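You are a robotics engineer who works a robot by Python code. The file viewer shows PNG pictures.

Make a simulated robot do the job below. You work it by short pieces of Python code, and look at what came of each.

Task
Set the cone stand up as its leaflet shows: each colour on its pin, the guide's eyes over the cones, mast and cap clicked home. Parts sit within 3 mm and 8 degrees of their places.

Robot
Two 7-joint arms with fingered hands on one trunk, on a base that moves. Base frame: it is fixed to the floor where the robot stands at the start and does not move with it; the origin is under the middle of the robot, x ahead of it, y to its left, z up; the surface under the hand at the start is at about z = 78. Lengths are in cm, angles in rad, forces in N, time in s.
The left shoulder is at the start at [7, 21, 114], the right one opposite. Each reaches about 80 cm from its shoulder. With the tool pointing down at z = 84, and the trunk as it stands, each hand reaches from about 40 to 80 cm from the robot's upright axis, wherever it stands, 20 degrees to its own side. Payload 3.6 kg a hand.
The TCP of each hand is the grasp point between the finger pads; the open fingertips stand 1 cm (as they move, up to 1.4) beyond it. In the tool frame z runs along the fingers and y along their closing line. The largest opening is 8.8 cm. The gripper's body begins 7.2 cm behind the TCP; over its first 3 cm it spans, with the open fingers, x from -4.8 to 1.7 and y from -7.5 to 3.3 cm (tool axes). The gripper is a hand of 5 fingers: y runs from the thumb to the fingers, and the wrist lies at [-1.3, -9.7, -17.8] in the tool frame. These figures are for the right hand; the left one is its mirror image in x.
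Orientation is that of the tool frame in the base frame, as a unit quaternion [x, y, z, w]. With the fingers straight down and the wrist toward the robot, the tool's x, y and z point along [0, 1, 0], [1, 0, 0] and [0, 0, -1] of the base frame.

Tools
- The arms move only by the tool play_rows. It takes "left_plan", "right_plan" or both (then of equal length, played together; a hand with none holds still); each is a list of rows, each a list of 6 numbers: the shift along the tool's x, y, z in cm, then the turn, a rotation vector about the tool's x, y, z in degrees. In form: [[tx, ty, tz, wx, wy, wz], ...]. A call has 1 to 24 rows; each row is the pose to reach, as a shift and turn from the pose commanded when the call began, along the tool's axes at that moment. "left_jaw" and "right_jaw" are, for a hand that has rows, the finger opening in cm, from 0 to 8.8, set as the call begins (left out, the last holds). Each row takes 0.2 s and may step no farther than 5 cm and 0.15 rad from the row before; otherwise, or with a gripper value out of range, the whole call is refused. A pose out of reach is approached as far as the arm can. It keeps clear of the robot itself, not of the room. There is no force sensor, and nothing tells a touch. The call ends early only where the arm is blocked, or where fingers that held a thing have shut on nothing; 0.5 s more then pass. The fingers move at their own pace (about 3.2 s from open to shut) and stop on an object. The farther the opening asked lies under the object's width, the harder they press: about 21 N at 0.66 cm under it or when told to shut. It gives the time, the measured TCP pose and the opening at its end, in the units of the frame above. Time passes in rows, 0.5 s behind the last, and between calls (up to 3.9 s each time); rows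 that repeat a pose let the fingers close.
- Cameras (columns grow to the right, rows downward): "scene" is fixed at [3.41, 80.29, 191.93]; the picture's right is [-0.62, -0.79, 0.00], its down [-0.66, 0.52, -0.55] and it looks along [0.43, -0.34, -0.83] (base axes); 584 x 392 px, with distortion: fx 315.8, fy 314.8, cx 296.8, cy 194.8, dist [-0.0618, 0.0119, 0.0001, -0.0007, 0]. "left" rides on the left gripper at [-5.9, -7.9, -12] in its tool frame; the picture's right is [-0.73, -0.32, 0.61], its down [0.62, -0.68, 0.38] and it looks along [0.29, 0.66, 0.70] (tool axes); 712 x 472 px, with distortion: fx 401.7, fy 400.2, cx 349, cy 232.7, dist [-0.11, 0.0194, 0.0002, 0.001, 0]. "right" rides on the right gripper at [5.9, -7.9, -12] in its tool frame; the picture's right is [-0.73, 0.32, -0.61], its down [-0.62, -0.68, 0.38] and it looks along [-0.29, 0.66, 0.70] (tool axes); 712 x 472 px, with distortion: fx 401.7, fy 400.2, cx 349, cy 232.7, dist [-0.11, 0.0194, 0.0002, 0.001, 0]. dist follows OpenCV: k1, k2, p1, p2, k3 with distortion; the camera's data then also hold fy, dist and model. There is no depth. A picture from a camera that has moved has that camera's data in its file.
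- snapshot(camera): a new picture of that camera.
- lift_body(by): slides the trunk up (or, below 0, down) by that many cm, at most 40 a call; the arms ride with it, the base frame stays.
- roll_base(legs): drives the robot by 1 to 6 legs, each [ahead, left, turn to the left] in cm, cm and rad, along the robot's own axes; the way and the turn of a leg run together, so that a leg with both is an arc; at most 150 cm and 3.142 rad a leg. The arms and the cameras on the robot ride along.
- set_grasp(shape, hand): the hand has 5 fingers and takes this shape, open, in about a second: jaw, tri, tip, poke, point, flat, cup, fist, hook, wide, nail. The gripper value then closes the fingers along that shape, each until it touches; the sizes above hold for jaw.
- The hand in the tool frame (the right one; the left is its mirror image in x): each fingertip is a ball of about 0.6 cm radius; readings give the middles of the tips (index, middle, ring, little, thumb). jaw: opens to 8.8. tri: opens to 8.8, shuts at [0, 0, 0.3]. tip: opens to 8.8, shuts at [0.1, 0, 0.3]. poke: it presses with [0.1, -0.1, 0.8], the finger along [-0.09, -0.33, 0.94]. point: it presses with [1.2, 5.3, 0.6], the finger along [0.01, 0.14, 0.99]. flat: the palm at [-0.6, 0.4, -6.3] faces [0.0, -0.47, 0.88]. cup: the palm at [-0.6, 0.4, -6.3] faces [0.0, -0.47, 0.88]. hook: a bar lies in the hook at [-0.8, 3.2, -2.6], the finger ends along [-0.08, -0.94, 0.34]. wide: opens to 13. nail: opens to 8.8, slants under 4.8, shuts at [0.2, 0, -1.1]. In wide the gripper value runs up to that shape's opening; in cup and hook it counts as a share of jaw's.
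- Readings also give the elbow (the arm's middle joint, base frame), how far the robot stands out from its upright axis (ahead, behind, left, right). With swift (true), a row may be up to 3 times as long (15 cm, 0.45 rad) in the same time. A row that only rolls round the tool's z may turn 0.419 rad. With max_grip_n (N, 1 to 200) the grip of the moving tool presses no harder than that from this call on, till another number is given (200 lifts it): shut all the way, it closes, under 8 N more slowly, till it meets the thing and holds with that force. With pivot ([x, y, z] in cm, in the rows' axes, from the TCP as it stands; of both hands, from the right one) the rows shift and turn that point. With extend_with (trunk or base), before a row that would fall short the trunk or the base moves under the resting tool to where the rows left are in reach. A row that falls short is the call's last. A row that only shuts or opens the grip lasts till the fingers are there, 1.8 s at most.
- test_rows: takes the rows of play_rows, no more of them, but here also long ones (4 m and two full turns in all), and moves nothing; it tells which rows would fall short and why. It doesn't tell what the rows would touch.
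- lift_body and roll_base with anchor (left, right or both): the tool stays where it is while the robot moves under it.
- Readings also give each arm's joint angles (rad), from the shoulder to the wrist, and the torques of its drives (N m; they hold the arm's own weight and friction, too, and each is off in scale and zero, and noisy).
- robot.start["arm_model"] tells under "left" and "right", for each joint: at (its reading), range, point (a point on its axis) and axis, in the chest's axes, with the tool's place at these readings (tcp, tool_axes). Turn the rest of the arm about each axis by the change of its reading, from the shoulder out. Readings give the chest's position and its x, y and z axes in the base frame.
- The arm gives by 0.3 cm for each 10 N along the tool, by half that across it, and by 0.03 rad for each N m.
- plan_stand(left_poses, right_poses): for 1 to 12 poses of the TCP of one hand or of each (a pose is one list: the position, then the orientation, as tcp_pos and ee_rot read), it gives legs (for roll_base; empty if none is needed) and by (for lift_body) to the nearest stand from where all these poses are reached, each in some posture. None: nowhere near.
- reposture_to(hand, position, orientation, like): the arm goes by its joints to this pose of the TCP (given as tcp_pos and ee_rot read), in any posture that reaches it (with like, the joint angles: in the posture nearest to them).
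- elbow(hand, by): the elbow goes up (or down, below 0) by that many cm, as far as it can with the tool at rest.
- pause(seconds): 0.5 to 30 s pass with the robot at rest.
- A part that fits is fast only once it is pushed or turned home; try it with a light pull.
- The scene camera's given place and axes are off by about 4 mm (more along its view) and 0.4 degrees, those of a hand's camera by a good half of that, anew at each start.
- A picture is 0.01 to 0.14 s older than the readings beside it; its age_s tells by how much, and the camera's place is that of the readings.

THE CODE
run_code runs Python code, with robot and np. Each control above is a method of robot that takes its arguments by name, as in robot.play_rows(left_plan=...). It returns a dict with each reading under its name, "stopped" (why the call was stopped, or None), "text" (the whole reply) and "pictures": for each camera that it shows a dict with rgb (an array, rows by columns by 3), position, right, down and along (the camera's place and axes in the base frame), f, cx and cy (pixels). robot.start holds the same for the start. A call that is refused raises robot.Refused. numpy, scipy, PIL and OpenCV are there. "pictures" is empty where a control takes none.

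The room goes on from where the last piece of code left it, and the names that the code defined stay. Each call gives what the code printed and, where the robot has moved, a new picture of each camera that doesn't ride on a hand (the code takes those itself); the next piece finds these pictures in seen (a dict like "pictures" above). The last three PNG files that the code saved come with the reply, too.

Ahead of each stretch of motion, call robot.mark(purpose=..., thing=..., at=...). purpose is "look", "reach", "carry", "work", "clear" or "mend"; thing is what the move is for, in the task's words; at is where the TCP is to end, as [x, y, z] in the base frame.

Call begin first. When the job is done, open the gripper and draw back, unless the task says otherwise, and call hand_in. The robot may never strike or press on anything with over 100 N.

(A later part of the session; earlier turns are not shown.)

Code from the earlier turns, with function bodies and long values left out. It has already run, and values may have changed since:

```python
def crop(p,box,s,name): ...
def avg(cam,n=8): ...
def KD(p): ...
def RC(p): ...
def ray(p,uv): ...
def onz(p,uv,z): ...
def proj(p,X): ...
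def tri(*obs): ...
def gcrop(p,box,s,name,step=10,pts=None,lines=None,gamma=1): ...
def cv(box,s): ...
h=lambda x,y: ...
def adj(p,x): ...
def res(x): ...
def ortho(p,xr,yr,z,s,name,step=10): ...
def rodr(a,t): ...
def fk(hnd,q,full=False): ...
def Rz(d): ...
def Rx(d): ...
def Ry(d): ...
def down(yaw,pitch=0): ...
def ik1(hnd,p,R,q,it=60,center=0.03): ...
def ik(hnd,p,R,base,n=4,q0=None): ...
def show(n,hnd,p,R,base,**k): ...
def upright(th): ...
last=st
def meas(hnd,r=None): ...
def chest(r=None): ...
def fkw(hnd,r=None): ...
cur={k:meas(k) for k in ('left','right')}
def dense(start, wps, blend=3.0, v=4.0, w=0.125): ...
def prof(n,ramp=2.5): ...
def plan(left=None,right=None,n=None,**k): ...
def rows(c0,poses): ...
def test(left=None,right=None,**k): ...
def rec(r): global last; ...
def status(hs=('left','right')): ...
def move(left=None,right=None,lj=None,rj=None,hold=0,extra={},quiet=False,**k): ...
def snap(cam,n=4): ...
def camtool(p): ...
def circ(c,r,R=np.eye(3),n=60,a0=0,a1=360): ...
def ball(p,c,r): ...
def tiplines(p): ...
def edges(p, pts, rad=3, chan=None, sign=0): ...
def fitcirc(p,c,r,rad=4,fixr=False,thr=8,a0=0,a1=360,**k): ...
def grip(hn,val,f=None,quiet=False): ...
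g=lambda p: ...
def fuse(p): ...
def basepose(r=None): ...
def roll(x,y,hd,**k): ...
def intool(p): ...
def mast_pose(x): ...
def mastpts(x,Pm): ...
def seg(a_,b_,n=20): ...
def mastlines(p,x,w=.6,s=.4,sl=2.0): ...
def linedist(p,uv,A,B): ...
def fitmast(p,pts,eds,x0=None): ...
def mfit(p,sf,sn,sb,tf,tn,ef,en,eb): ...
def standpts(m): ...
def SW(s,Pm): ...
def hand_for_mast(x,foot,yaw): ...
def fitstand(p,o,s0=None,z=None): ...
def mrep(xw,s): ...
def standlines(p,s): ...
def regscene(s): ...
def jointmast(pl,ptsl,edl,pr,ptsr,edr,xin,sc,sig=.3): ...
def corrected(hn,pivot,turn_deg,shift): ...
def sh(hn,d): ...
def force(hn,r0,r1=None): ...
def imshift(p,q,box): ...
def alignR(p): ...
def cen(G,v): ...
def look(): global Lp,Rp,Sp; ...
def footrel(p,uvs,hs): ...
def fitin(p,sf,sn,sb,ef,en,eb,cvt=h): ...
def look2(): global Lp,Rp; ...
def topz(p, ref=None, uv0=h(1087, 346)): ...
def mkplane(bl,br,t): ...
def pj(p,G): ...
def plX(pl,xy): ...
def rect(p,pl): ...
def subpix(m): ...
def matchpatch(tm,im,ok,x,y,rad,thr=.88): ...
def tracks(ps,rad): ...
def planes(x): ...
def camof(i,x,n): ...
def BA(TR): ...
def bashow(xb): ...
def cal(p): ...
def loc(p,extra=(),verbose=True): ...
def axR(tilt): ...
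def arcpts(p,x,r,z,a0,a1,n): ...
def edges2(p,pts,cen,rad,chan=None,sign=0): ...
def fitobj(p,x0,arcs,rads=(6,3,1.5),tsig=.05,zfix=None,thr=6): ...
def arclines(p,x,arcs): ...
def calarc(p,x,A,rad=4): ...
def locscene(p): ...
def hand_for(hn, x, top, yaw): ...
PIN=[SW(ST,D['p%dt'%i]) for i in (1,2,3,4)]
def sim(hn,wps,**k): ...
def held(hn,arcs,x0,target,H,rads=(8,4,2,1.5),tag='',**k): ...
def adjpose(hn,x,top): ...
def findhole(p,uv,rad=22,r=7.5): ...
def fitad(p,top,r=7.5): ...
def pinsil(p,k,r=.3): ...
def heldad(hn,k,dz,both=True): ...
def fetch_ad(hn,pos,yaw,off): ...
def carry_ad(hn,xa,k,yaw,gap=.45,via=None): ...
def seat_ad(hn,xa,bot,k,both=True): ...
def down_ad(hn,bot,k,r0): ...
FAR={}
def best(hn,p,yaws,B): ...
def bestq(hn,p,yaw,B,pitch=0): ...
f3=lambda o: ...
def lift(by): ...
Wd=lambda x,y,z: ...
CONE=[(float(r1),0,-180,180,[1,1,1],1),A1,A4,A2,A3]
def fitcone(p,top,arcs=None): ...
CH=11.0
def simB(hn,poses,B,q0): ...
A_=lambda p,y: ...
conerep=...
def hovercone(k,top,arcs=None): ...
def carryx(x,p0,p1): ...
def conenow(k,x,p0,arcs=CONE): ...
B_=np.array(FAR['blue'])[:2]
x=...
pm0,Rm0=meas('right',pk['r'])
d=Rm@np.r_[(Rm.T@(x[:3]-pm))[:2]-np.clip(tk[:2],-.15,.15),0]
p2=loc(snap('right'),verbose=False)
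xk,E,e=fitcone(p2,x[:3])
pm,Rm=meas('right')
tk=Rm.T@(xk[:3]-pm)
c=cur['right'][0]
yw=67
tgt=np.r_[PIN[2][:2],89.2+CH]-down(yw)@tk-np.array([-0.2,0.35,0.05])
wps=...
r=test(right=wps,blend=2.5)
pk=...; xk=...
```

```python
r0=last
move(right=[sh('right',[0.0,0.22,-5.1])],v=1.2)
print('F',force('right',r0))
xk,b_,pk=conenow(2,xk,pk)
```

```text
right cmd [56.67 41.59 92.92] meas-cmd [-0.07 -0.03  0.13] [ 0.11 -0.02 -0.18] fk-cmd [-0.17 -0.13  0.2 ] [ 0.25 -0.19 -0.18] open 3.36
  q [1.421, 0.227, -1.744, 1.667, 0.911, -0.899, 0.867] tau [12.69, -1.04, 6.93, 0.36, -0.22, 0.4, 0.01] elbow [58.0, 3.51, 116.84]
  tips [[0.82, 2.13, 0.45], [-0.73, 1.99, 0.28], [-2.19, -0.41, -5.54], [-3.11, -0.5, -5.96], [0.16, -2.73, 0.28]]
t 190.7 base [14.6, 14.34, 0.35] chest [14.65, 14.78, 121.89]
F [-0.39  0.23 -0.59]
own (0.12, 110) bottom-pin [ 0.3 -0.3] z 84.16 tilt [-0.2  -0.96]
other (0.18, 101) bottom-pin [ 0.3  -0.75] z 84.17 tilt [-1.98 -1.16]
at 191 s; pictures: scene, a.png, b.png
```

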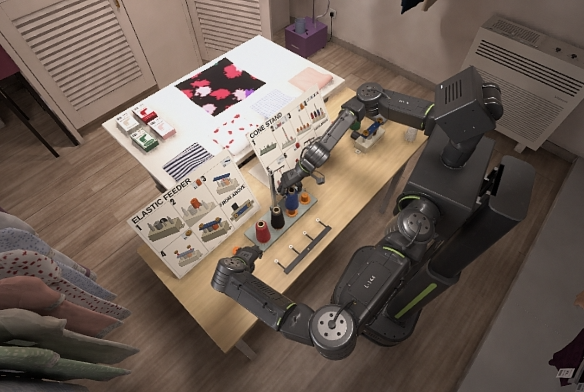

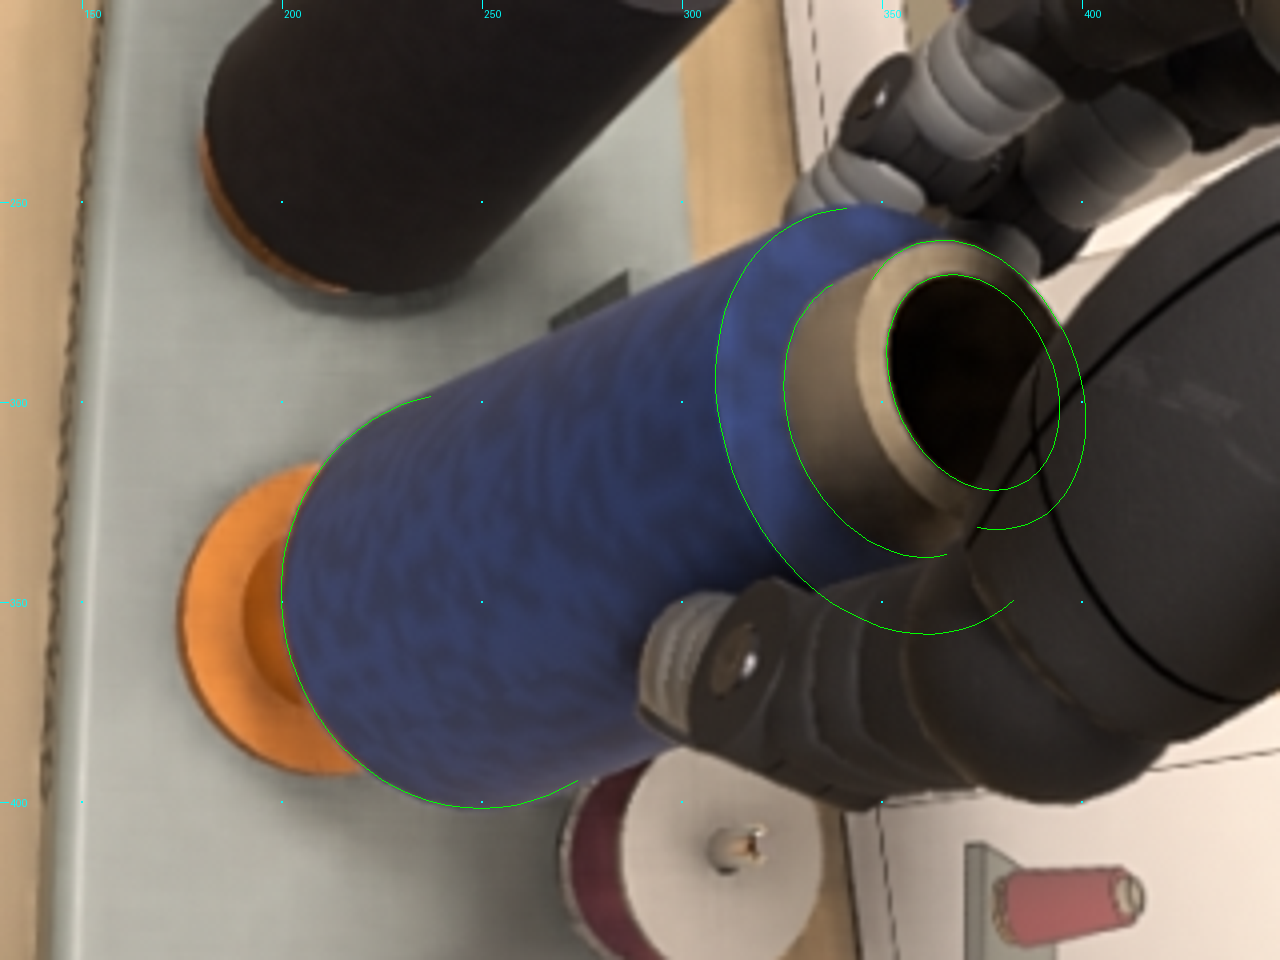

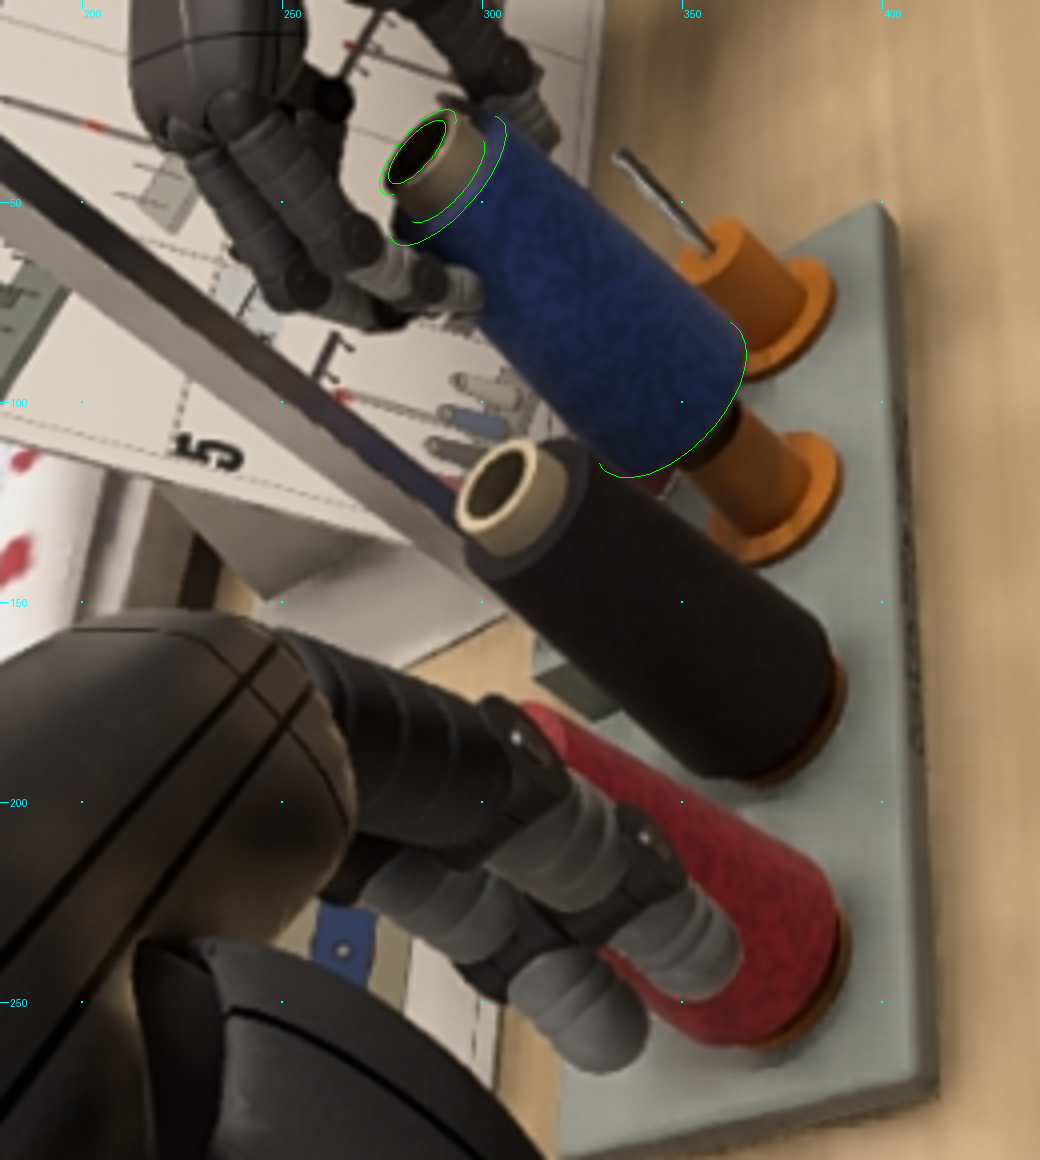

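```python
def cone2(k,x,p0,show=True):
    p=loc(snap('right'),verbose=False); x,E,e=fitobj(p,carryx(x,p0,p),CONE,rads=(6,3,1.5),thr=3); print('own',e,end=' '); conerep(x,k)
    q=loc(snap('left'),verbose=False); x2,E,e2=fitobj(q,x,CONE,rads=(4,2,1.5),thr=3,zfix=x[2]); print('other',e2,end=' '); conerep(x2,k)
    P=lambda x,d: x[:3]-d*axR(x[3:])[:,2]
    t,et=tri((p,pj(p,P(x,0))),(q,pj(q,P(x2,0)))); b,eb=tri((p,pj(p,P(x,10.25))),(q,pj(q,P(x2,10.25))))
    ax=(t-b)/np.linalg.norm(t-b); bb=b-0.75*ax
    print('stereo top',t-np.r_[PIN[k][:2],0],et,'bottom',bb-np.r_[PIN[k][:2],0],eb,'len',np.linalg.norm(t-b).round(2),'tilt',np.degrees([-ax[1],ax[0]]))
    if show:
        gcrop(p,(130,200,450,440),3,'a.png',50,lines=arclines(p,x,CONE)); gcrop(q,(180,0,440,290),3,'b.png',50,lines=arclines(q,x2,CONE))
    return x,bb,p
xk,b_,pk=cone2(2,xk,pk)
```

```text
own (0.14, 111) bottom-pin [ 0.3 -0.3] z 84.16 tilt [-0.2  -0.97]
other (0.19, 103) bottom-pin [ 0.3  -0.75] z 84.17 tilt [-2.03 -1.19]
stereo top [ 0.04 -0.3  95.21] [0.02, 0.02] bottom [ 0.09 -0.41 84.45] [0.07, 0.07] len 10.01 tilt [-0.58 -0.26]
at 191 s; pictures: a.png, b.png
```

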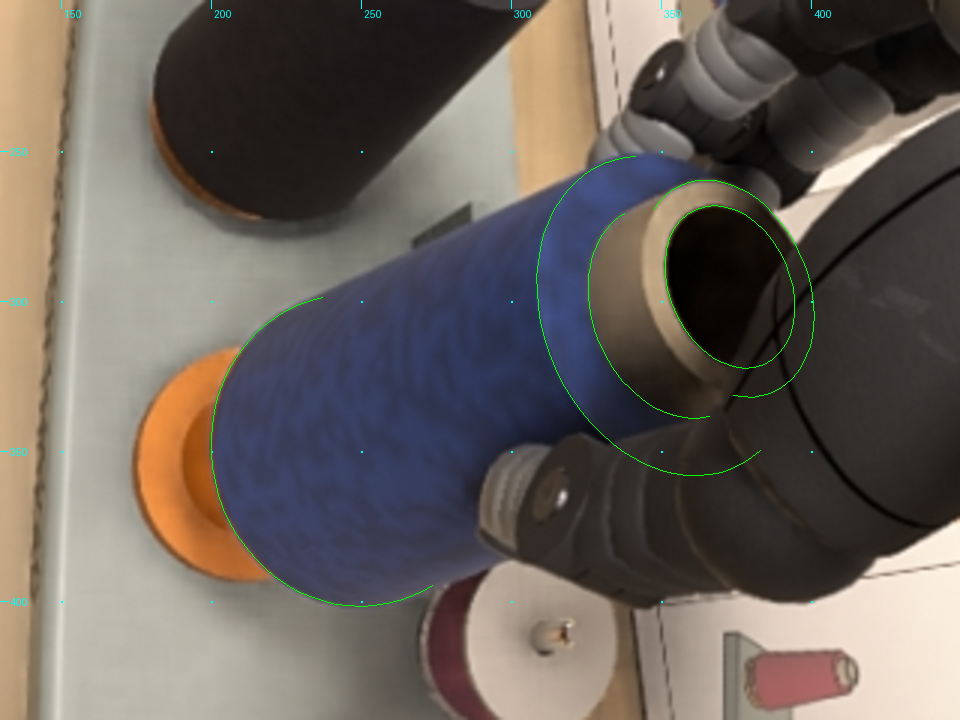

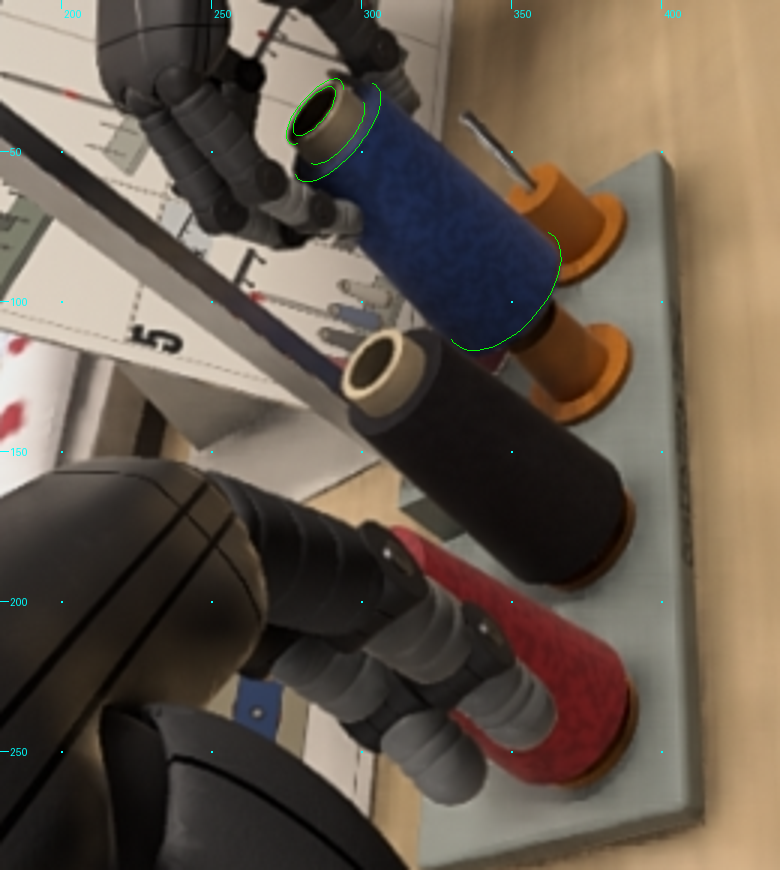

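```python
r0=last
w1=sh('right',[-0.24,0.42,-0.1]); w2=sh('right',[-0.26,0.42,-3.8])
move(right=[w1,w2],v=0.7,blend=0.15)
print('F',force('right',r0))
xk,b_,pk=cone2(2,xk,pk)
```

```text
right cmd [56.41 42.01 89.12] meas-cmd [-0.13  0.16 -0.02] [ 0.    0.   -0.18] fk-cmd [-0.17  0.01  0.01] [ 0.14 -0.15 -0.21] open 3.33
  q [1.339, 0.192, -1.77, 1.593, 0.833, -0.855, 0.874] tau [12.57, -1.69, 6.3, 0.55, -0.37, 0.39, 0.07] elbow [56.96, 4.57, 114.47]
  tips [[0.82, 2.13, 0.45], [-0.8, 2.1, 0.29], [-2.19, -0.41, -5.54], [-3.11, -0.5, -5.96], [-0.09, -2.9, 0.3]]
t 192.9 base [14.6, 14.34, 0.35] chest [14.64, 14.79, 121.89]
F [ 0.36  1.32 -1.77]
own (0.12, 110) bottom-pin [0.03 0.22] z 80.28 tilt [-0.38 -0.95]
other (0.17, 79) bottom-pin [-0.36  0.8 ] z 80.29 tilt [2.25 0.54]
stereo top [-0.17  0.29 91.25] [0.03, 0.03] bottom [ 0.16  0.3  79.84] [0.07, 0.07] len 10.66 tilt [ 0.05 -1.64]
at 193 s; pictures: scene, a.png, b.png
```

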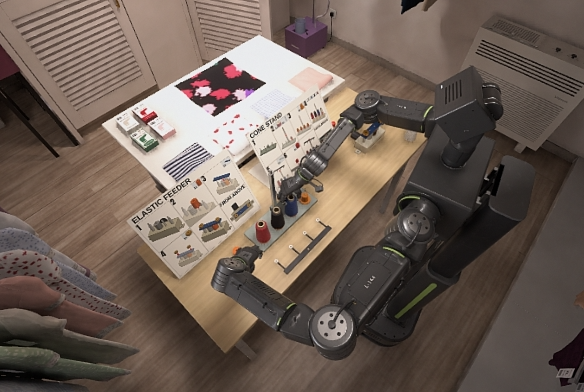

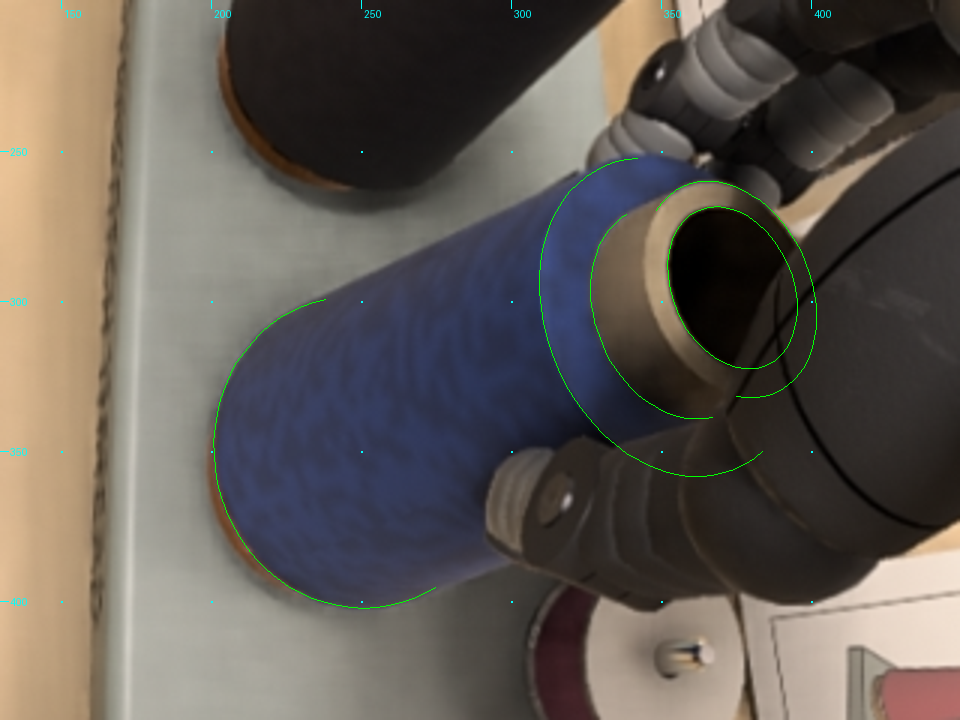

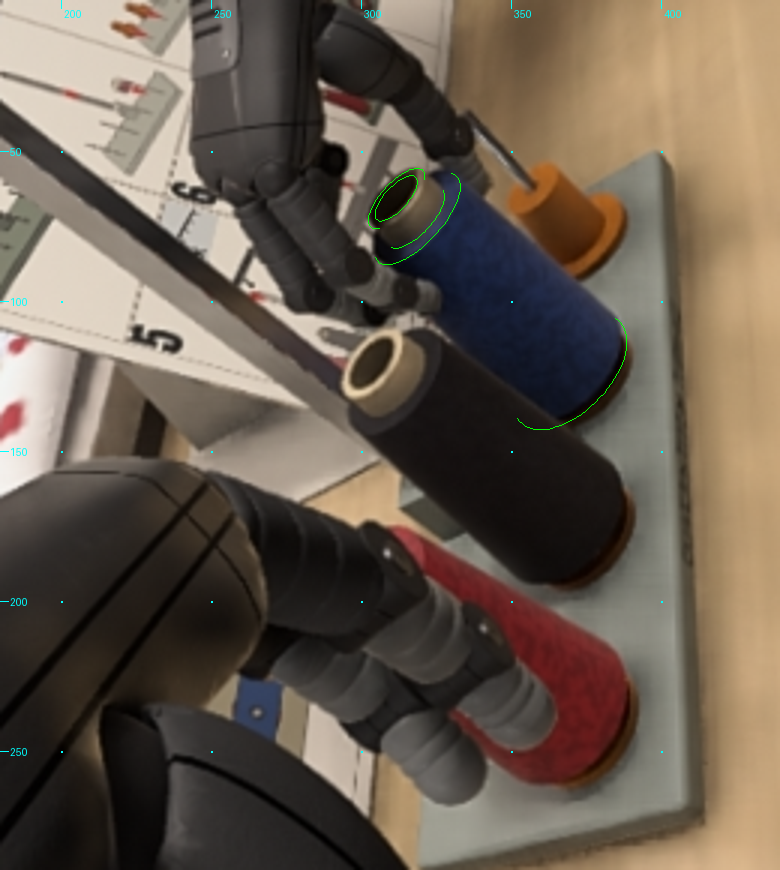

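```python
x1,E,e=fitcone(pk,[PIN[1][0],PIN[1][1],91.2]); print('black ref',e); conerep(x1,1)
r0=last
move(right=[sh('right',[0.0,-0.22,-0.08])],n=1,quiet=True)
print('F',force('right',r0))
robot.mark(purpose='clear',thing='blue cone',at=[56.2,41.5,95])
grip('right',5.6)
xk,b_,pk=cone2(2,xk,pk)
gcrop(pk,(0,0,712,472),2,'a.png',50,lines=arclines(pk,xk,CONE))
c=cur['right'][0]; W_=FAR['white']
wps=[A_([c[0]-0.1,c[1]-0.1,94],67),A_([55.5,36,97],62),A_([63,18,98],42),A_([67,2,99],22),A_([63,-20,98],-8),A_([W_[0]+0.8,W_[1]+0.8,94],-28),A_([W_[0]+0.2,W_[1],91],-28)]
r=test(right=wps,blend=2.5)
```

```text
black ref (0.13, 155)
bottom-pin [ 0.1  -0.07] z 80.18 tilt [-0.24  0.17]
F [-0.8  -1.92  1.38]
right cmd [56.41 41.79 89.04] meas-cmd [-0.11  0.08  0.02] [ 0.11 -0.02 -0.18] fk-cmd [-0.13  0.02  0.04] [ 0.2  -0.23 -0.24] open 5.79
  q [1.337, 0.199, -1.77, 1.6, 0.827, -0.855, 0.876] tau [12.56, -1.34, 6.04, 0.85, -0.28, 0.24, 0.03] elbow [56.99, 4.32, 114.65]
  tips [[0.75, 3.39, 0.44], [-0.78, 3.37, 0.24], [-2.12, -0.51, -4.84], [-2.97, -0.62, -5.31], [0.05, -3.48, 0.27]]
t 195.2 base [14.6, 14.34, 0.35] chest [14.63, 14.78, 121.89]
own (0.15, 102) bottom-pin [0.06 0.1 ] z 80.17 tilt [0.03 0.14]
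other (0.15, 73) bottom-pin [-0.39  0.78] z 80.19 tilt [3.08 2.1 ]
stereo top [ 0.1   0.11 91.13] [0.02, 0.02] bottom [ 0.21  0.2  79.67] [0.07, 0.07] len 10.71 tilt [ 0.46 -0.55]
24 rows: every row is in reach
right fingertips at the last pose, as now bent (base frame): [[57.9, -31.3, 90.6], [57.2, -32.6, 90.7], [53.2, -31.9, 95.8], [52.5, -32.6, 96.3], [51.5, -28.7, 90.7]]
at 195 s; pictures: scene, b.png, a.png
```

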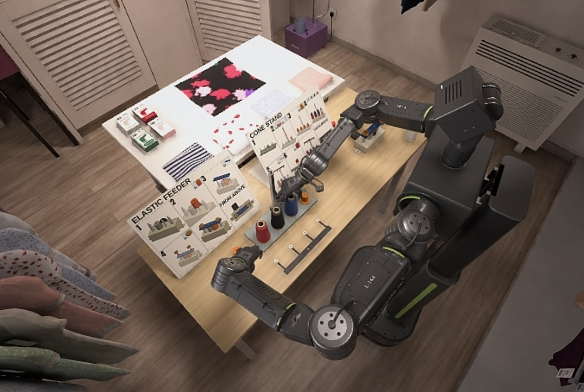

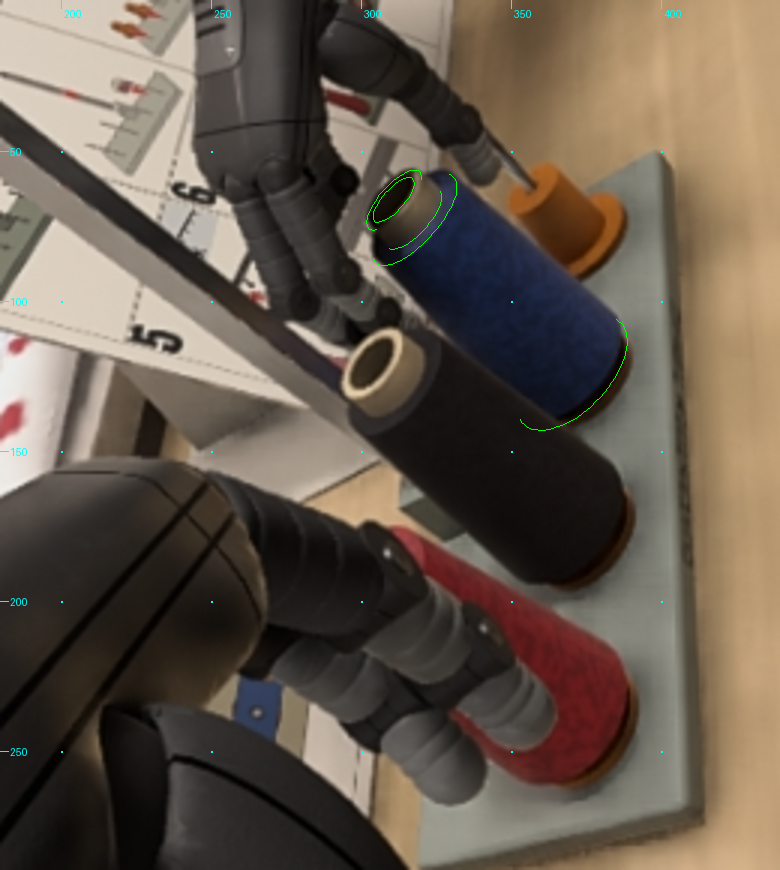

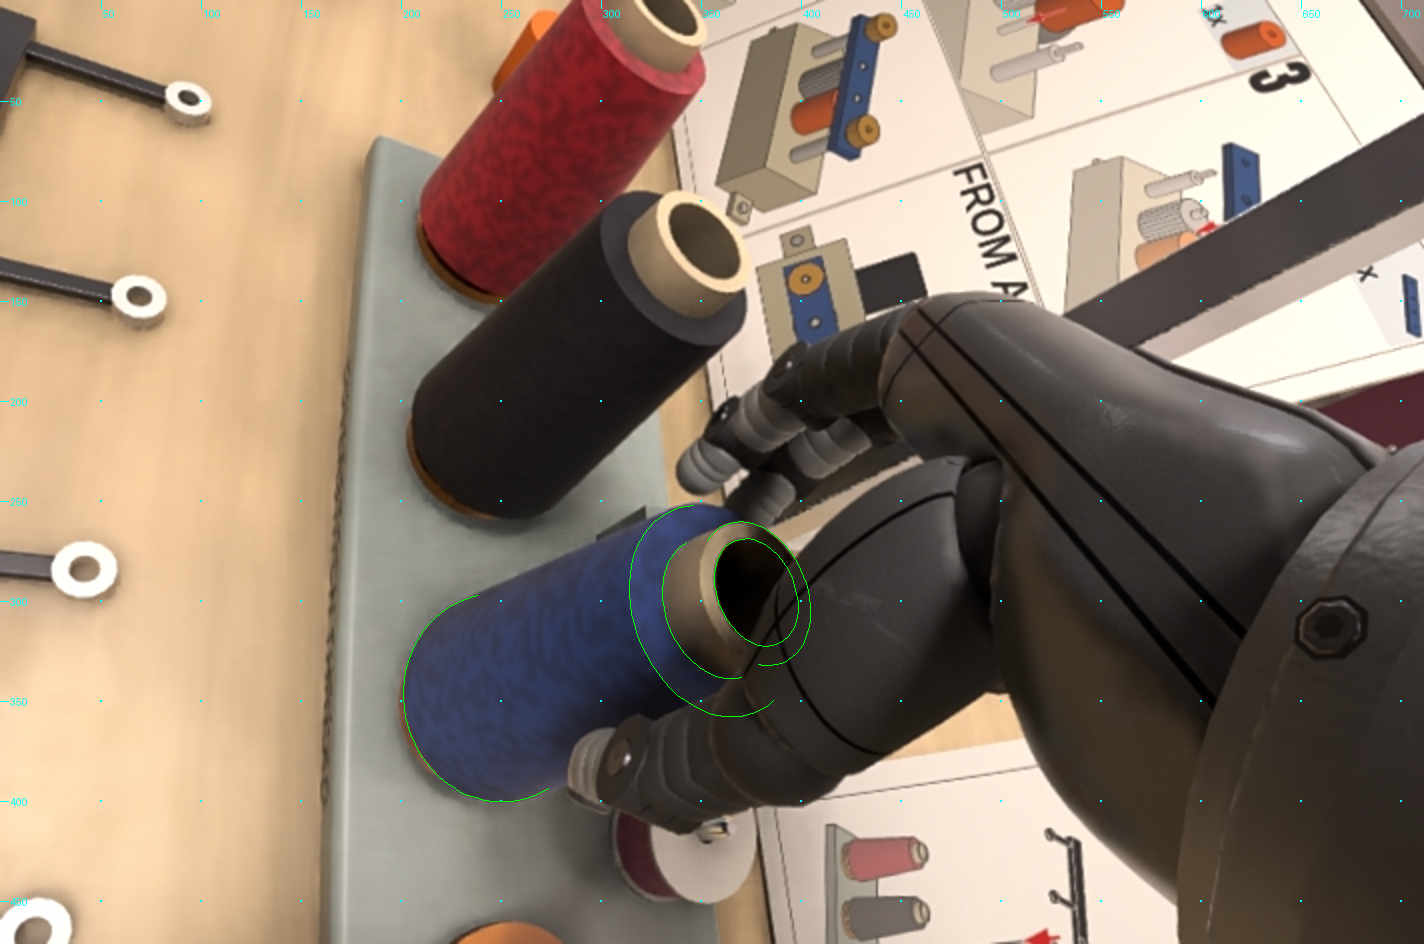

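```python
Rblue=pk
robot.mark(purpose='reach',thing='white cone',at=[float(W_[0]),float(W_[1]),86.6])
move(right=wps,blend=2.5,rj=6.0)
p=loc(snap('right'))
CONEW=[CONE[0],(1.313,-0.013,60,300),(1.35,-1.007,-80,80,[1,1,1],1),(2.016,-1.058,-100,100,[1,1,1],-1),(2.776,-10.248,-95,95)]
x,E,e=fitcone(p,FAR['white']+[0,0,0.1],CONEW); print(x,e)
gcrop(p,(0,0,712,472),2,'a.png',50,lines=arclines(p,x,CONE))
pm,Rm=meas('right'); print('cone in tool',Rm.T@(x[:3]-pm))
Lq=loc(snap('left')); gcrop(Lq,(0,0,712,472),2,'b.png',50)
```

```text
right cmd [ 54.94 -30.44  91.  ] meas-cmd [-0.25  0.11 -0.16] [-0.1  -0.06 -0.25] fk-cmd [-0.46 -0.02 -0.21] [ 0.04  0.08 -0.13] open 6.17
  q [1.541, 2.286, -2.053, 2.201, 0.614, -0.798, 1.197] tau [-3.38, 0.34, 5.78, 1.28, -0.24, 0.12, -0.02] elbow [19.39, -32.39, 121.25]
  tips [[0.68, 3.61, 0.41], [-0.77, 3.5, 0.32], [-2.17, -0.59, -4.62], [-3.14, -0.67, -5.19], [-0.03, -3.69, 0.34]]
t 201.2 base [14.6, 14.34, 0.35] chest [14.43, 14.43, 121.94]
loc: no marks
[ 54.45 -30.66  89.08   0.    -0.  ] (0.13, 133)
cone in tool [-0.41 -0.05  1.76]
loc 40 marks, px 0.08 shift [0.07 0.17 0.04] [0.15 0.03 0.05]
at 201 s; pictures: scene, a.png, b.png
```

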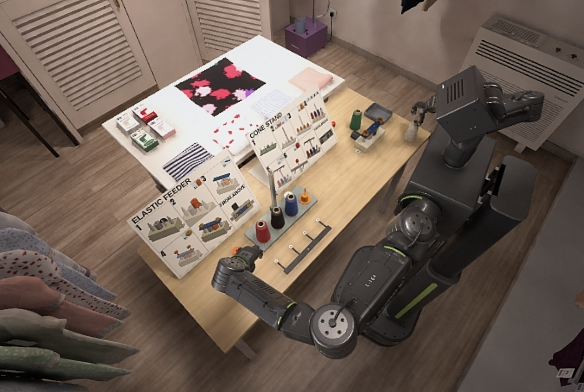

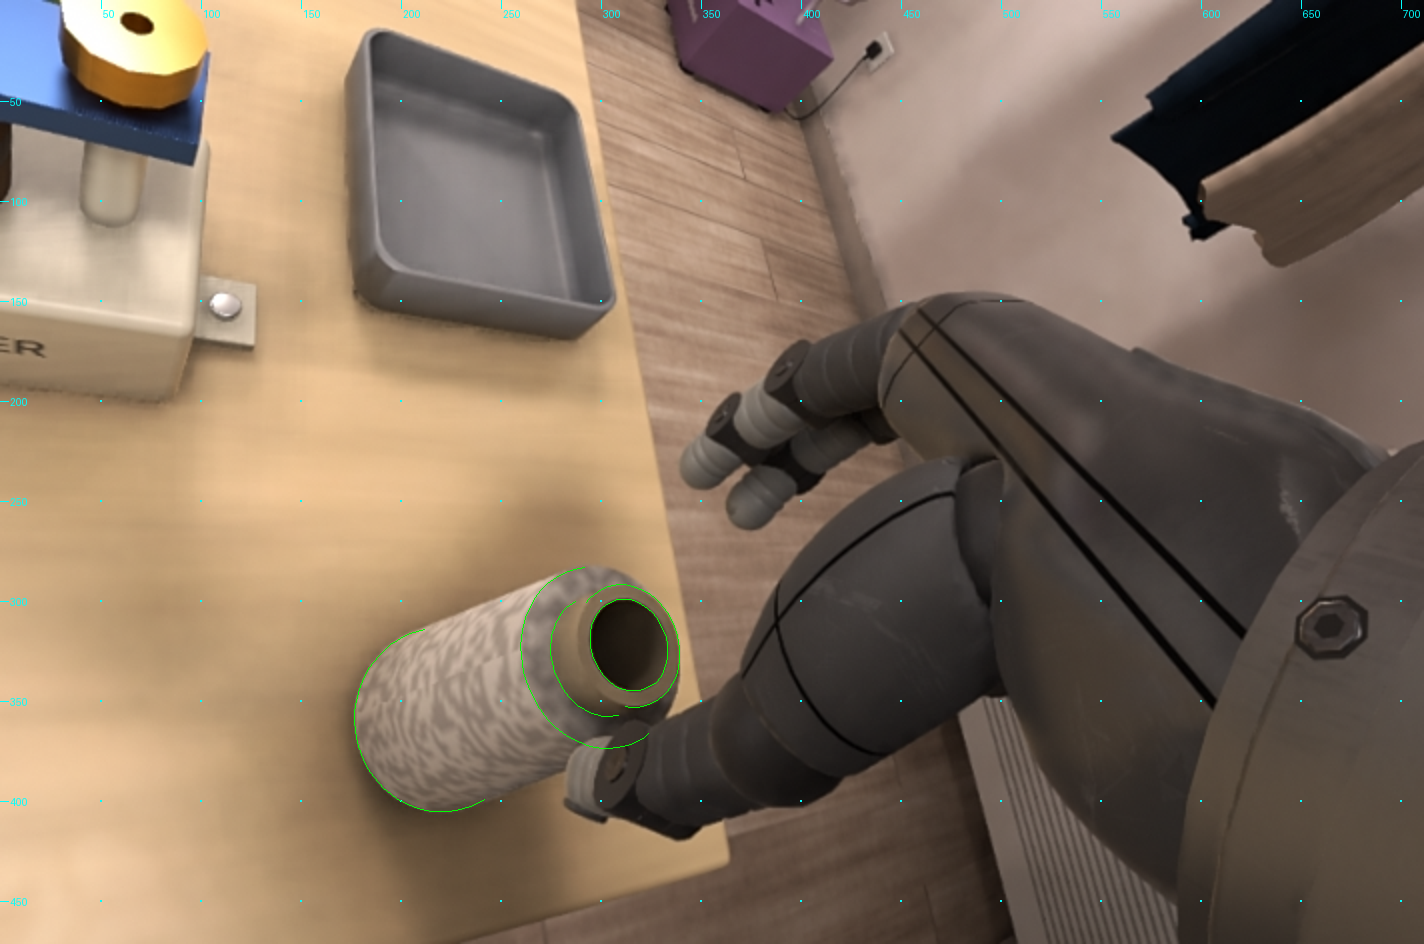

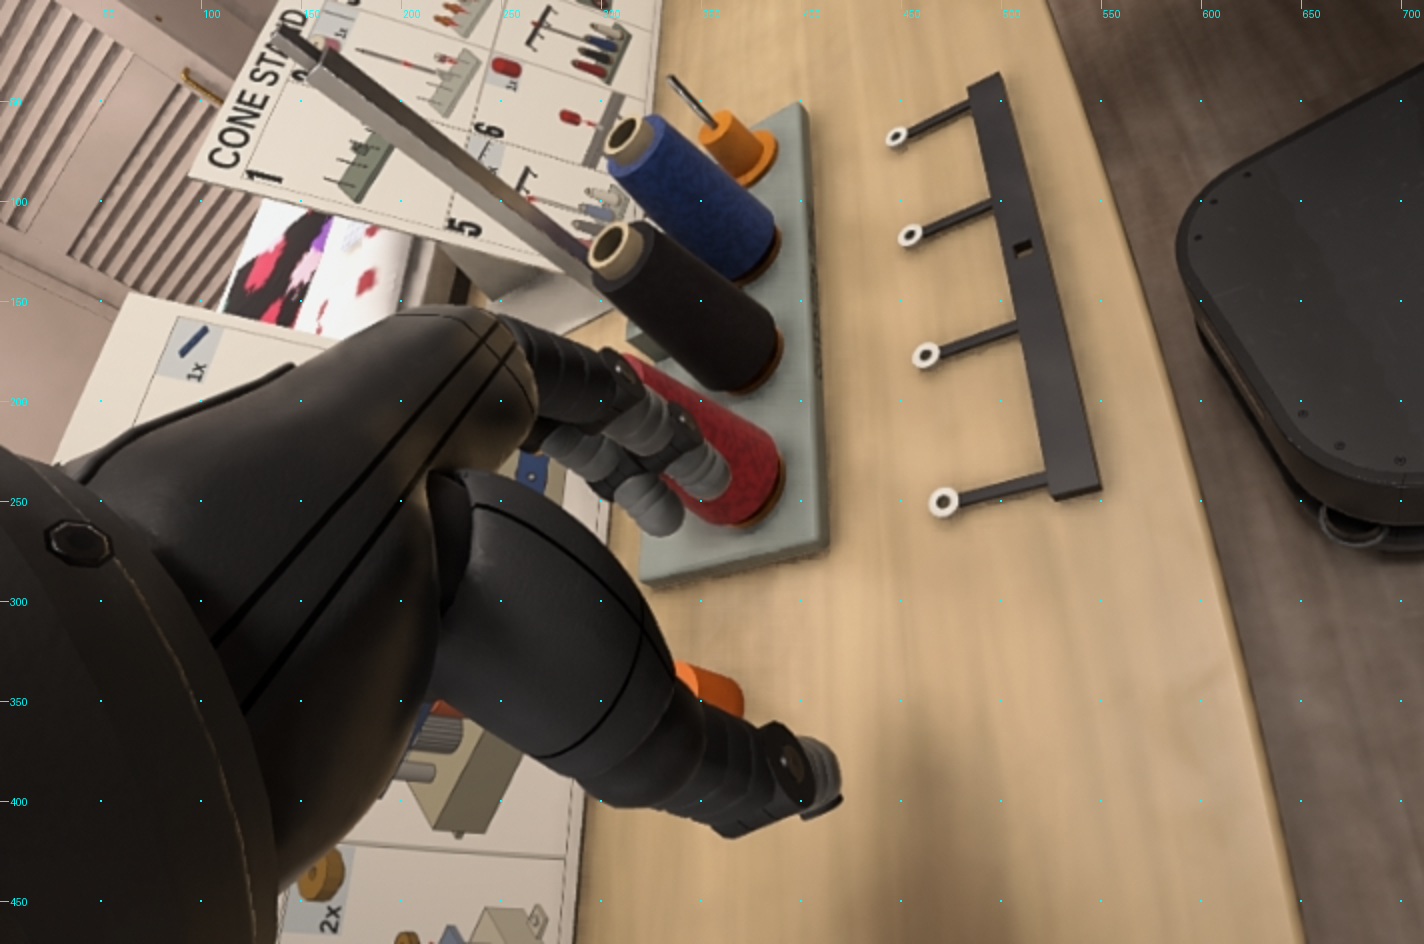

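```python
d=Rm@np.r_[(Rm.T@(x[:3]-pm))[:2]-[0.03,0.03],0]; print(d)
c=cur['right'][0]
move(right=[A_([c[0]+d[0],c[1]+d[1],89.6],-28),A_([c[0]+d[0],c[1]+d[1],86.65],-28)],v=1.3,blend=.4,quiet=True)
grip('right',0,9)
p2=loc(snap('right'),verbose=False); xk,E,e=fitcone(p2,x[:3],CONEW); pk=p2; print(xk,np.degrees(xk[3:]),e)
gcrop(p2,(0,0,712,472),2,'a.png',50,lines=arclines(p2,xk,CONE))
pm,Rm=meas('right'); tk=Rm.T@(xk[:3]-pm); print(tk)
c=cur['right'][0]; yw=52
tgt=np.r_[PIN[3][:2],89.2+CH]-down(yw)@tk-np.array([-0.1,0.3,0.05]); print(tgt)
wps=[A_([c[0]+0.2,c[1],92],-28),A_([c[0]+3.5,c[1]+0.5,101],-22),A_([66,-17,101.5],0),A_([68,-2,101],18),A_([66,15,100.5],36),A_(tgt+[0.3,-0.5,1.8],yw),A_(tgt,yw)]
r=test(right=wps,blend=2.5)
```

```text
[-0.28 -0.34  0.  ]
right cmd [ 54.66 -30.79  86.65] meas-cmd [-0.28  0.23  0.15] [-0.16  0.04 -0.25] fk-cmd [-0.45 -0.04  0.01] [-0.05  0.12 -0.24] open 3.55
  q [1.623, 2.251, -2.225, 2.121, 0.475, -0.742, 1.276] tau [-3.08, -1.6, 5.36, 0.84, -0.33, 0.17, 0.07] elbow [20.35, -32.98, 119.22]
  tips [[0.77, 2.2, 0.26], [-0.75, 2.07, 0.29], [-2.13, -0.69, -5.1], [-2.91, -0.71, -5.62], [0.01, -2.72, 0.3]]
t 205.0 base [14.6, 14.34, 0.35] chest [14.43, 14.42, 121.94]
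loc: no marks
[ 54.34 -30.54  89.15  -0.    -0.  ] [-0.15 -0.14] (0.14, 106)
[-0.01 -0.05 -2.35]
[57.98 33.31 97.8 ]
24 rows: every row is in reach
right fingertips at the last pose, as now bent (base frame): [[58.6, 35.6, 97.5], [59.6, 34.6, 97.5], [59.0, 31.6, 102.9], [59.7, 31.0, 103.4], [56.1, 31.3, 97.5]]
at 205 s; pictures: scene, a.png
```

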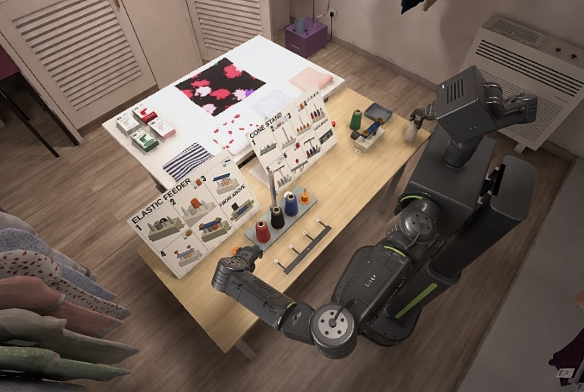

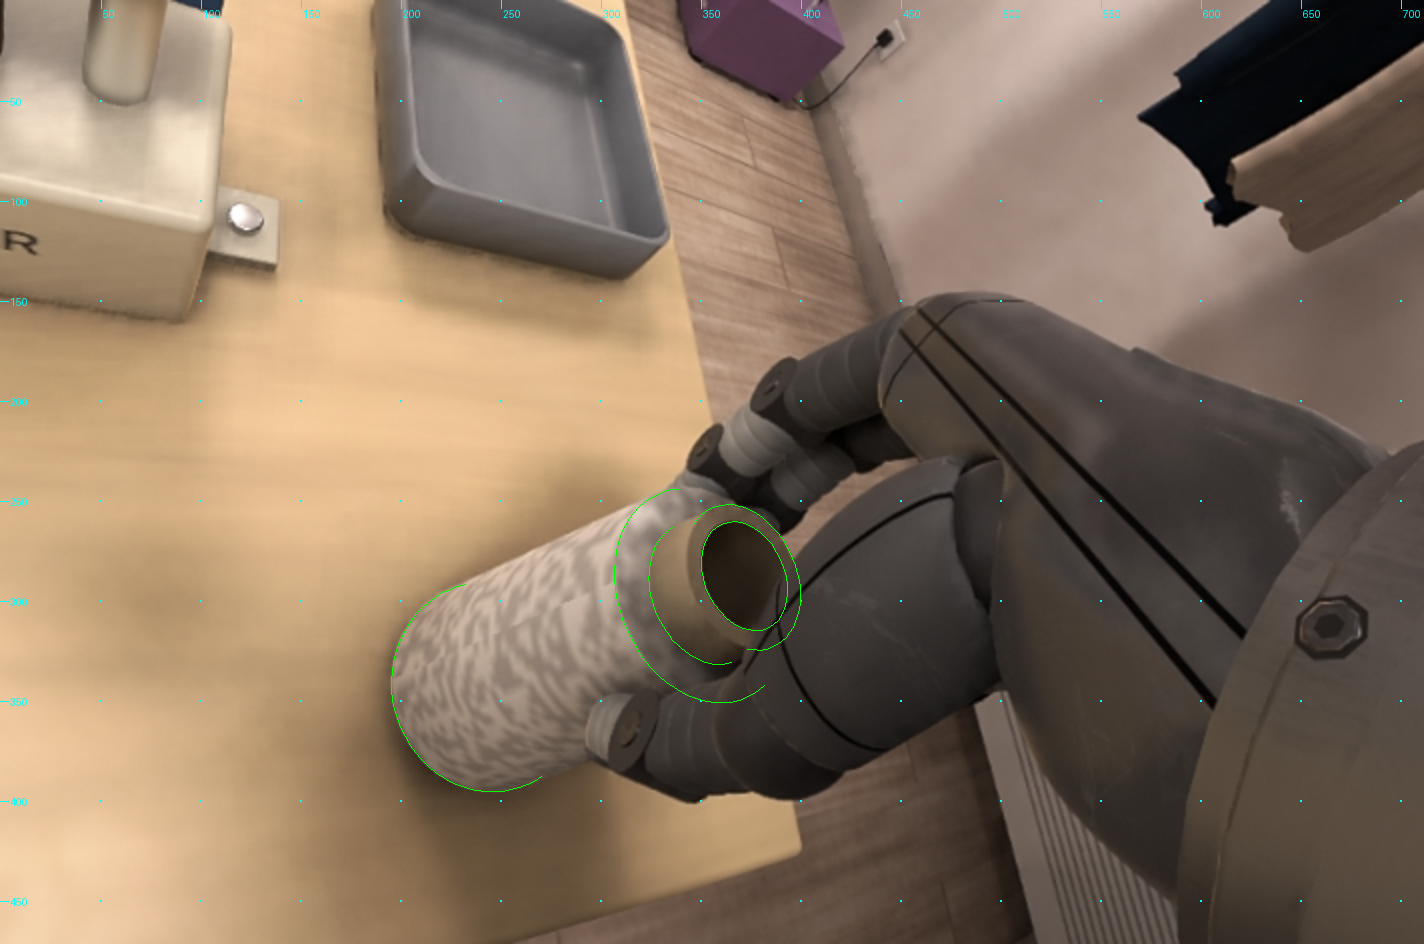

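```python
robot.mark(purpose='carry',thing='white cone',at=[float(tgt[0]),float(tgt[1]),88.9])
move(right=wps,blend=2.5,v=3.3)
def cone3(k,x,p0,arcs):
    p=loc(snap('right'),verbose=False); x,E,e=fitobj(p,carryx(x,p0,p),arcs,rads=(6,3,1.5),thr=3); print('own',e,end=' '); b_=conerep(x,k)
    x1,E,e=fitcone(p,[PIN[2][0],PIN[2][1],91.2]); print('blue ref',e,end=' '); conerep(x1,2)
    q=loc(snap('left'),verbose=False); x2,E,e2=fitobj(q,x,arcs,rads=(3,1.5),thr=3,zfix=x[2]); print('other',e2,end=' '); conerep(x2,k)
    gcrop(p,(100,150,450,440),3,'a.png',50,lines=arclines(p,x,CONE)+arclines(p,x1,CONE)); gcrop(q,(220,0,440,200),4,'b.png',50,lines=arclines(q,x,CONE))
    return x,b_,p
xk,b_,pk=cone3(3,xk,pk,CONEW)
```

```text
right cmd [57.98 33.31 97.8 ] meas-cmd [-0.25  0.25 -0.15] [-0.15 -0.43  0.08] fk-cmd [-0.27 -0.04 -0.02] [ 0.05 -0.42  0.03] open 3.47
  q [1.372, 0.464, -1.569, 1.99, 0.808, -1.218, 1.072] tau [12.01, -0.44, 6.59, 1.27, -0.54, 0.26, 0.03] elbow [58.47, -3.67, 116.39]
  tips [[0.79, 2.13, 0.32], [-0.75, 2.07, 0.29], [-2.13, -0.36, -5.45], [-3.12, -0.49, -5.94], [-0.04, -2.73, 0.27]]
t 212.3 base [14.6, 14.34, 0.35] chest [14.72, 14.6, 121.99]
own (0.15, 124) bottom-pin [-0.07 -0.04] z 88.93 tilt [ 0.59 -0.57]
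blue ref (0.1, 167) bottom-pin [0.05 0.09] z 80.16 tilt [0.   0.05]
other (0.49, 50) bottom-pin [-0.06 -0.01] z 88.93 tilt [ 1.51 -0.9 ]
at 212 s; pictures: scene, a.png, b.png
```

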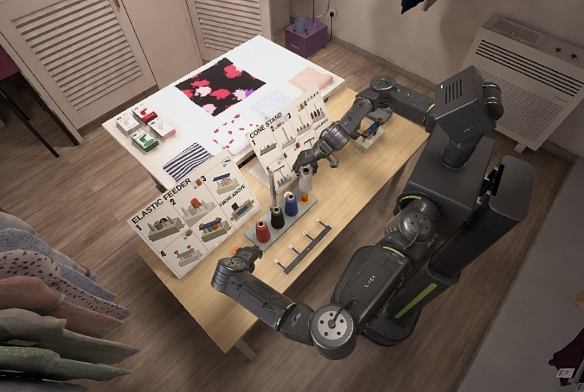

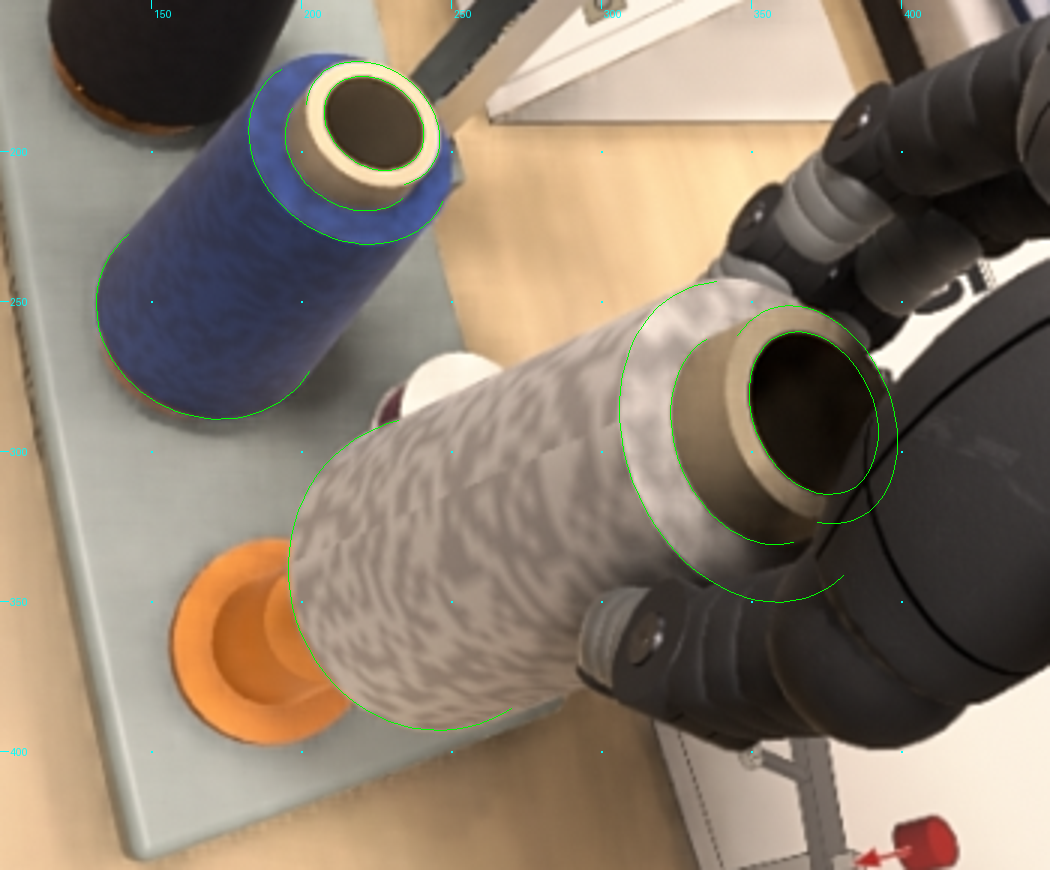

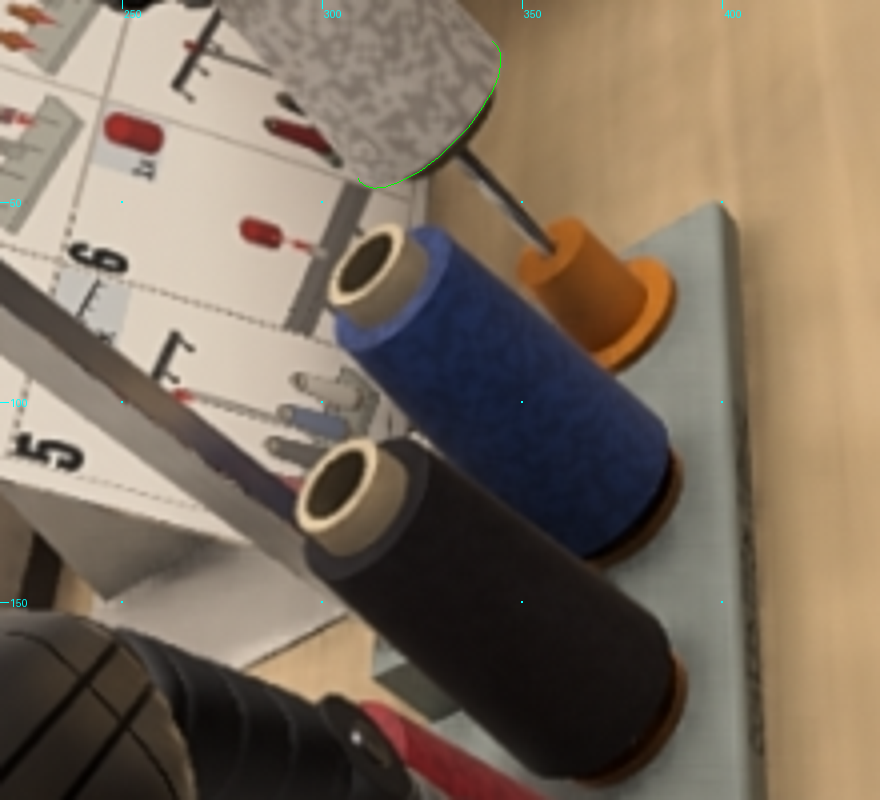

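```python
r0=last
move(right=[sh('right',[0.0,0.2,-4.7])],v=1.2)
print('F',force('right',r0))
xk,b_,pk=cone3(3,xk,pk,CONEW)
```

```text
right cmd [57.98 33.51 93.1 ] meas-cmd [-0.13  0.02 -0.06] [-0.15 -0.43  0.08] fk-cmd [-0.12 -0.22  0.08] [ 0.03 -0.43 -0.04] open 3.47
  q [1.281, 0.456, -1.613, 1.939, 0.698, -1.157, 1.079] tau [11.89, -0.38, 6.31, 1.48, -0.5, 0.28, 0.09] elbow [57.67, -3.69, 113.77]
  tips [[0.79, 2.13, 0.32], [-0.75, 2.07, 0.29], [-2.13, -0.36, -5.45], [-3.12, -0.49, -5.94], [-0.04, -2.73, 0.27]]
t 214.1 base [14.6, 14.34, 0.35] chest [14.72, 14.59, 121.99]
F [-0.29  0.24 -0.43]
own (0.15, 125) bottom-pin [ 0.04 -0.02] z 84.37 tilt [ 0.56 -0.52]
blue ref (0.1, 168) bottom-pin [0.04 0.09] z 80.18 tilt [0.08 0.19]
other (0.31, 55) bottom-pin [0.14 0.06] z 84.37 tilt [ 0.7  -1.61]
at 214 s; pictures: scene, a.png, b.png
```

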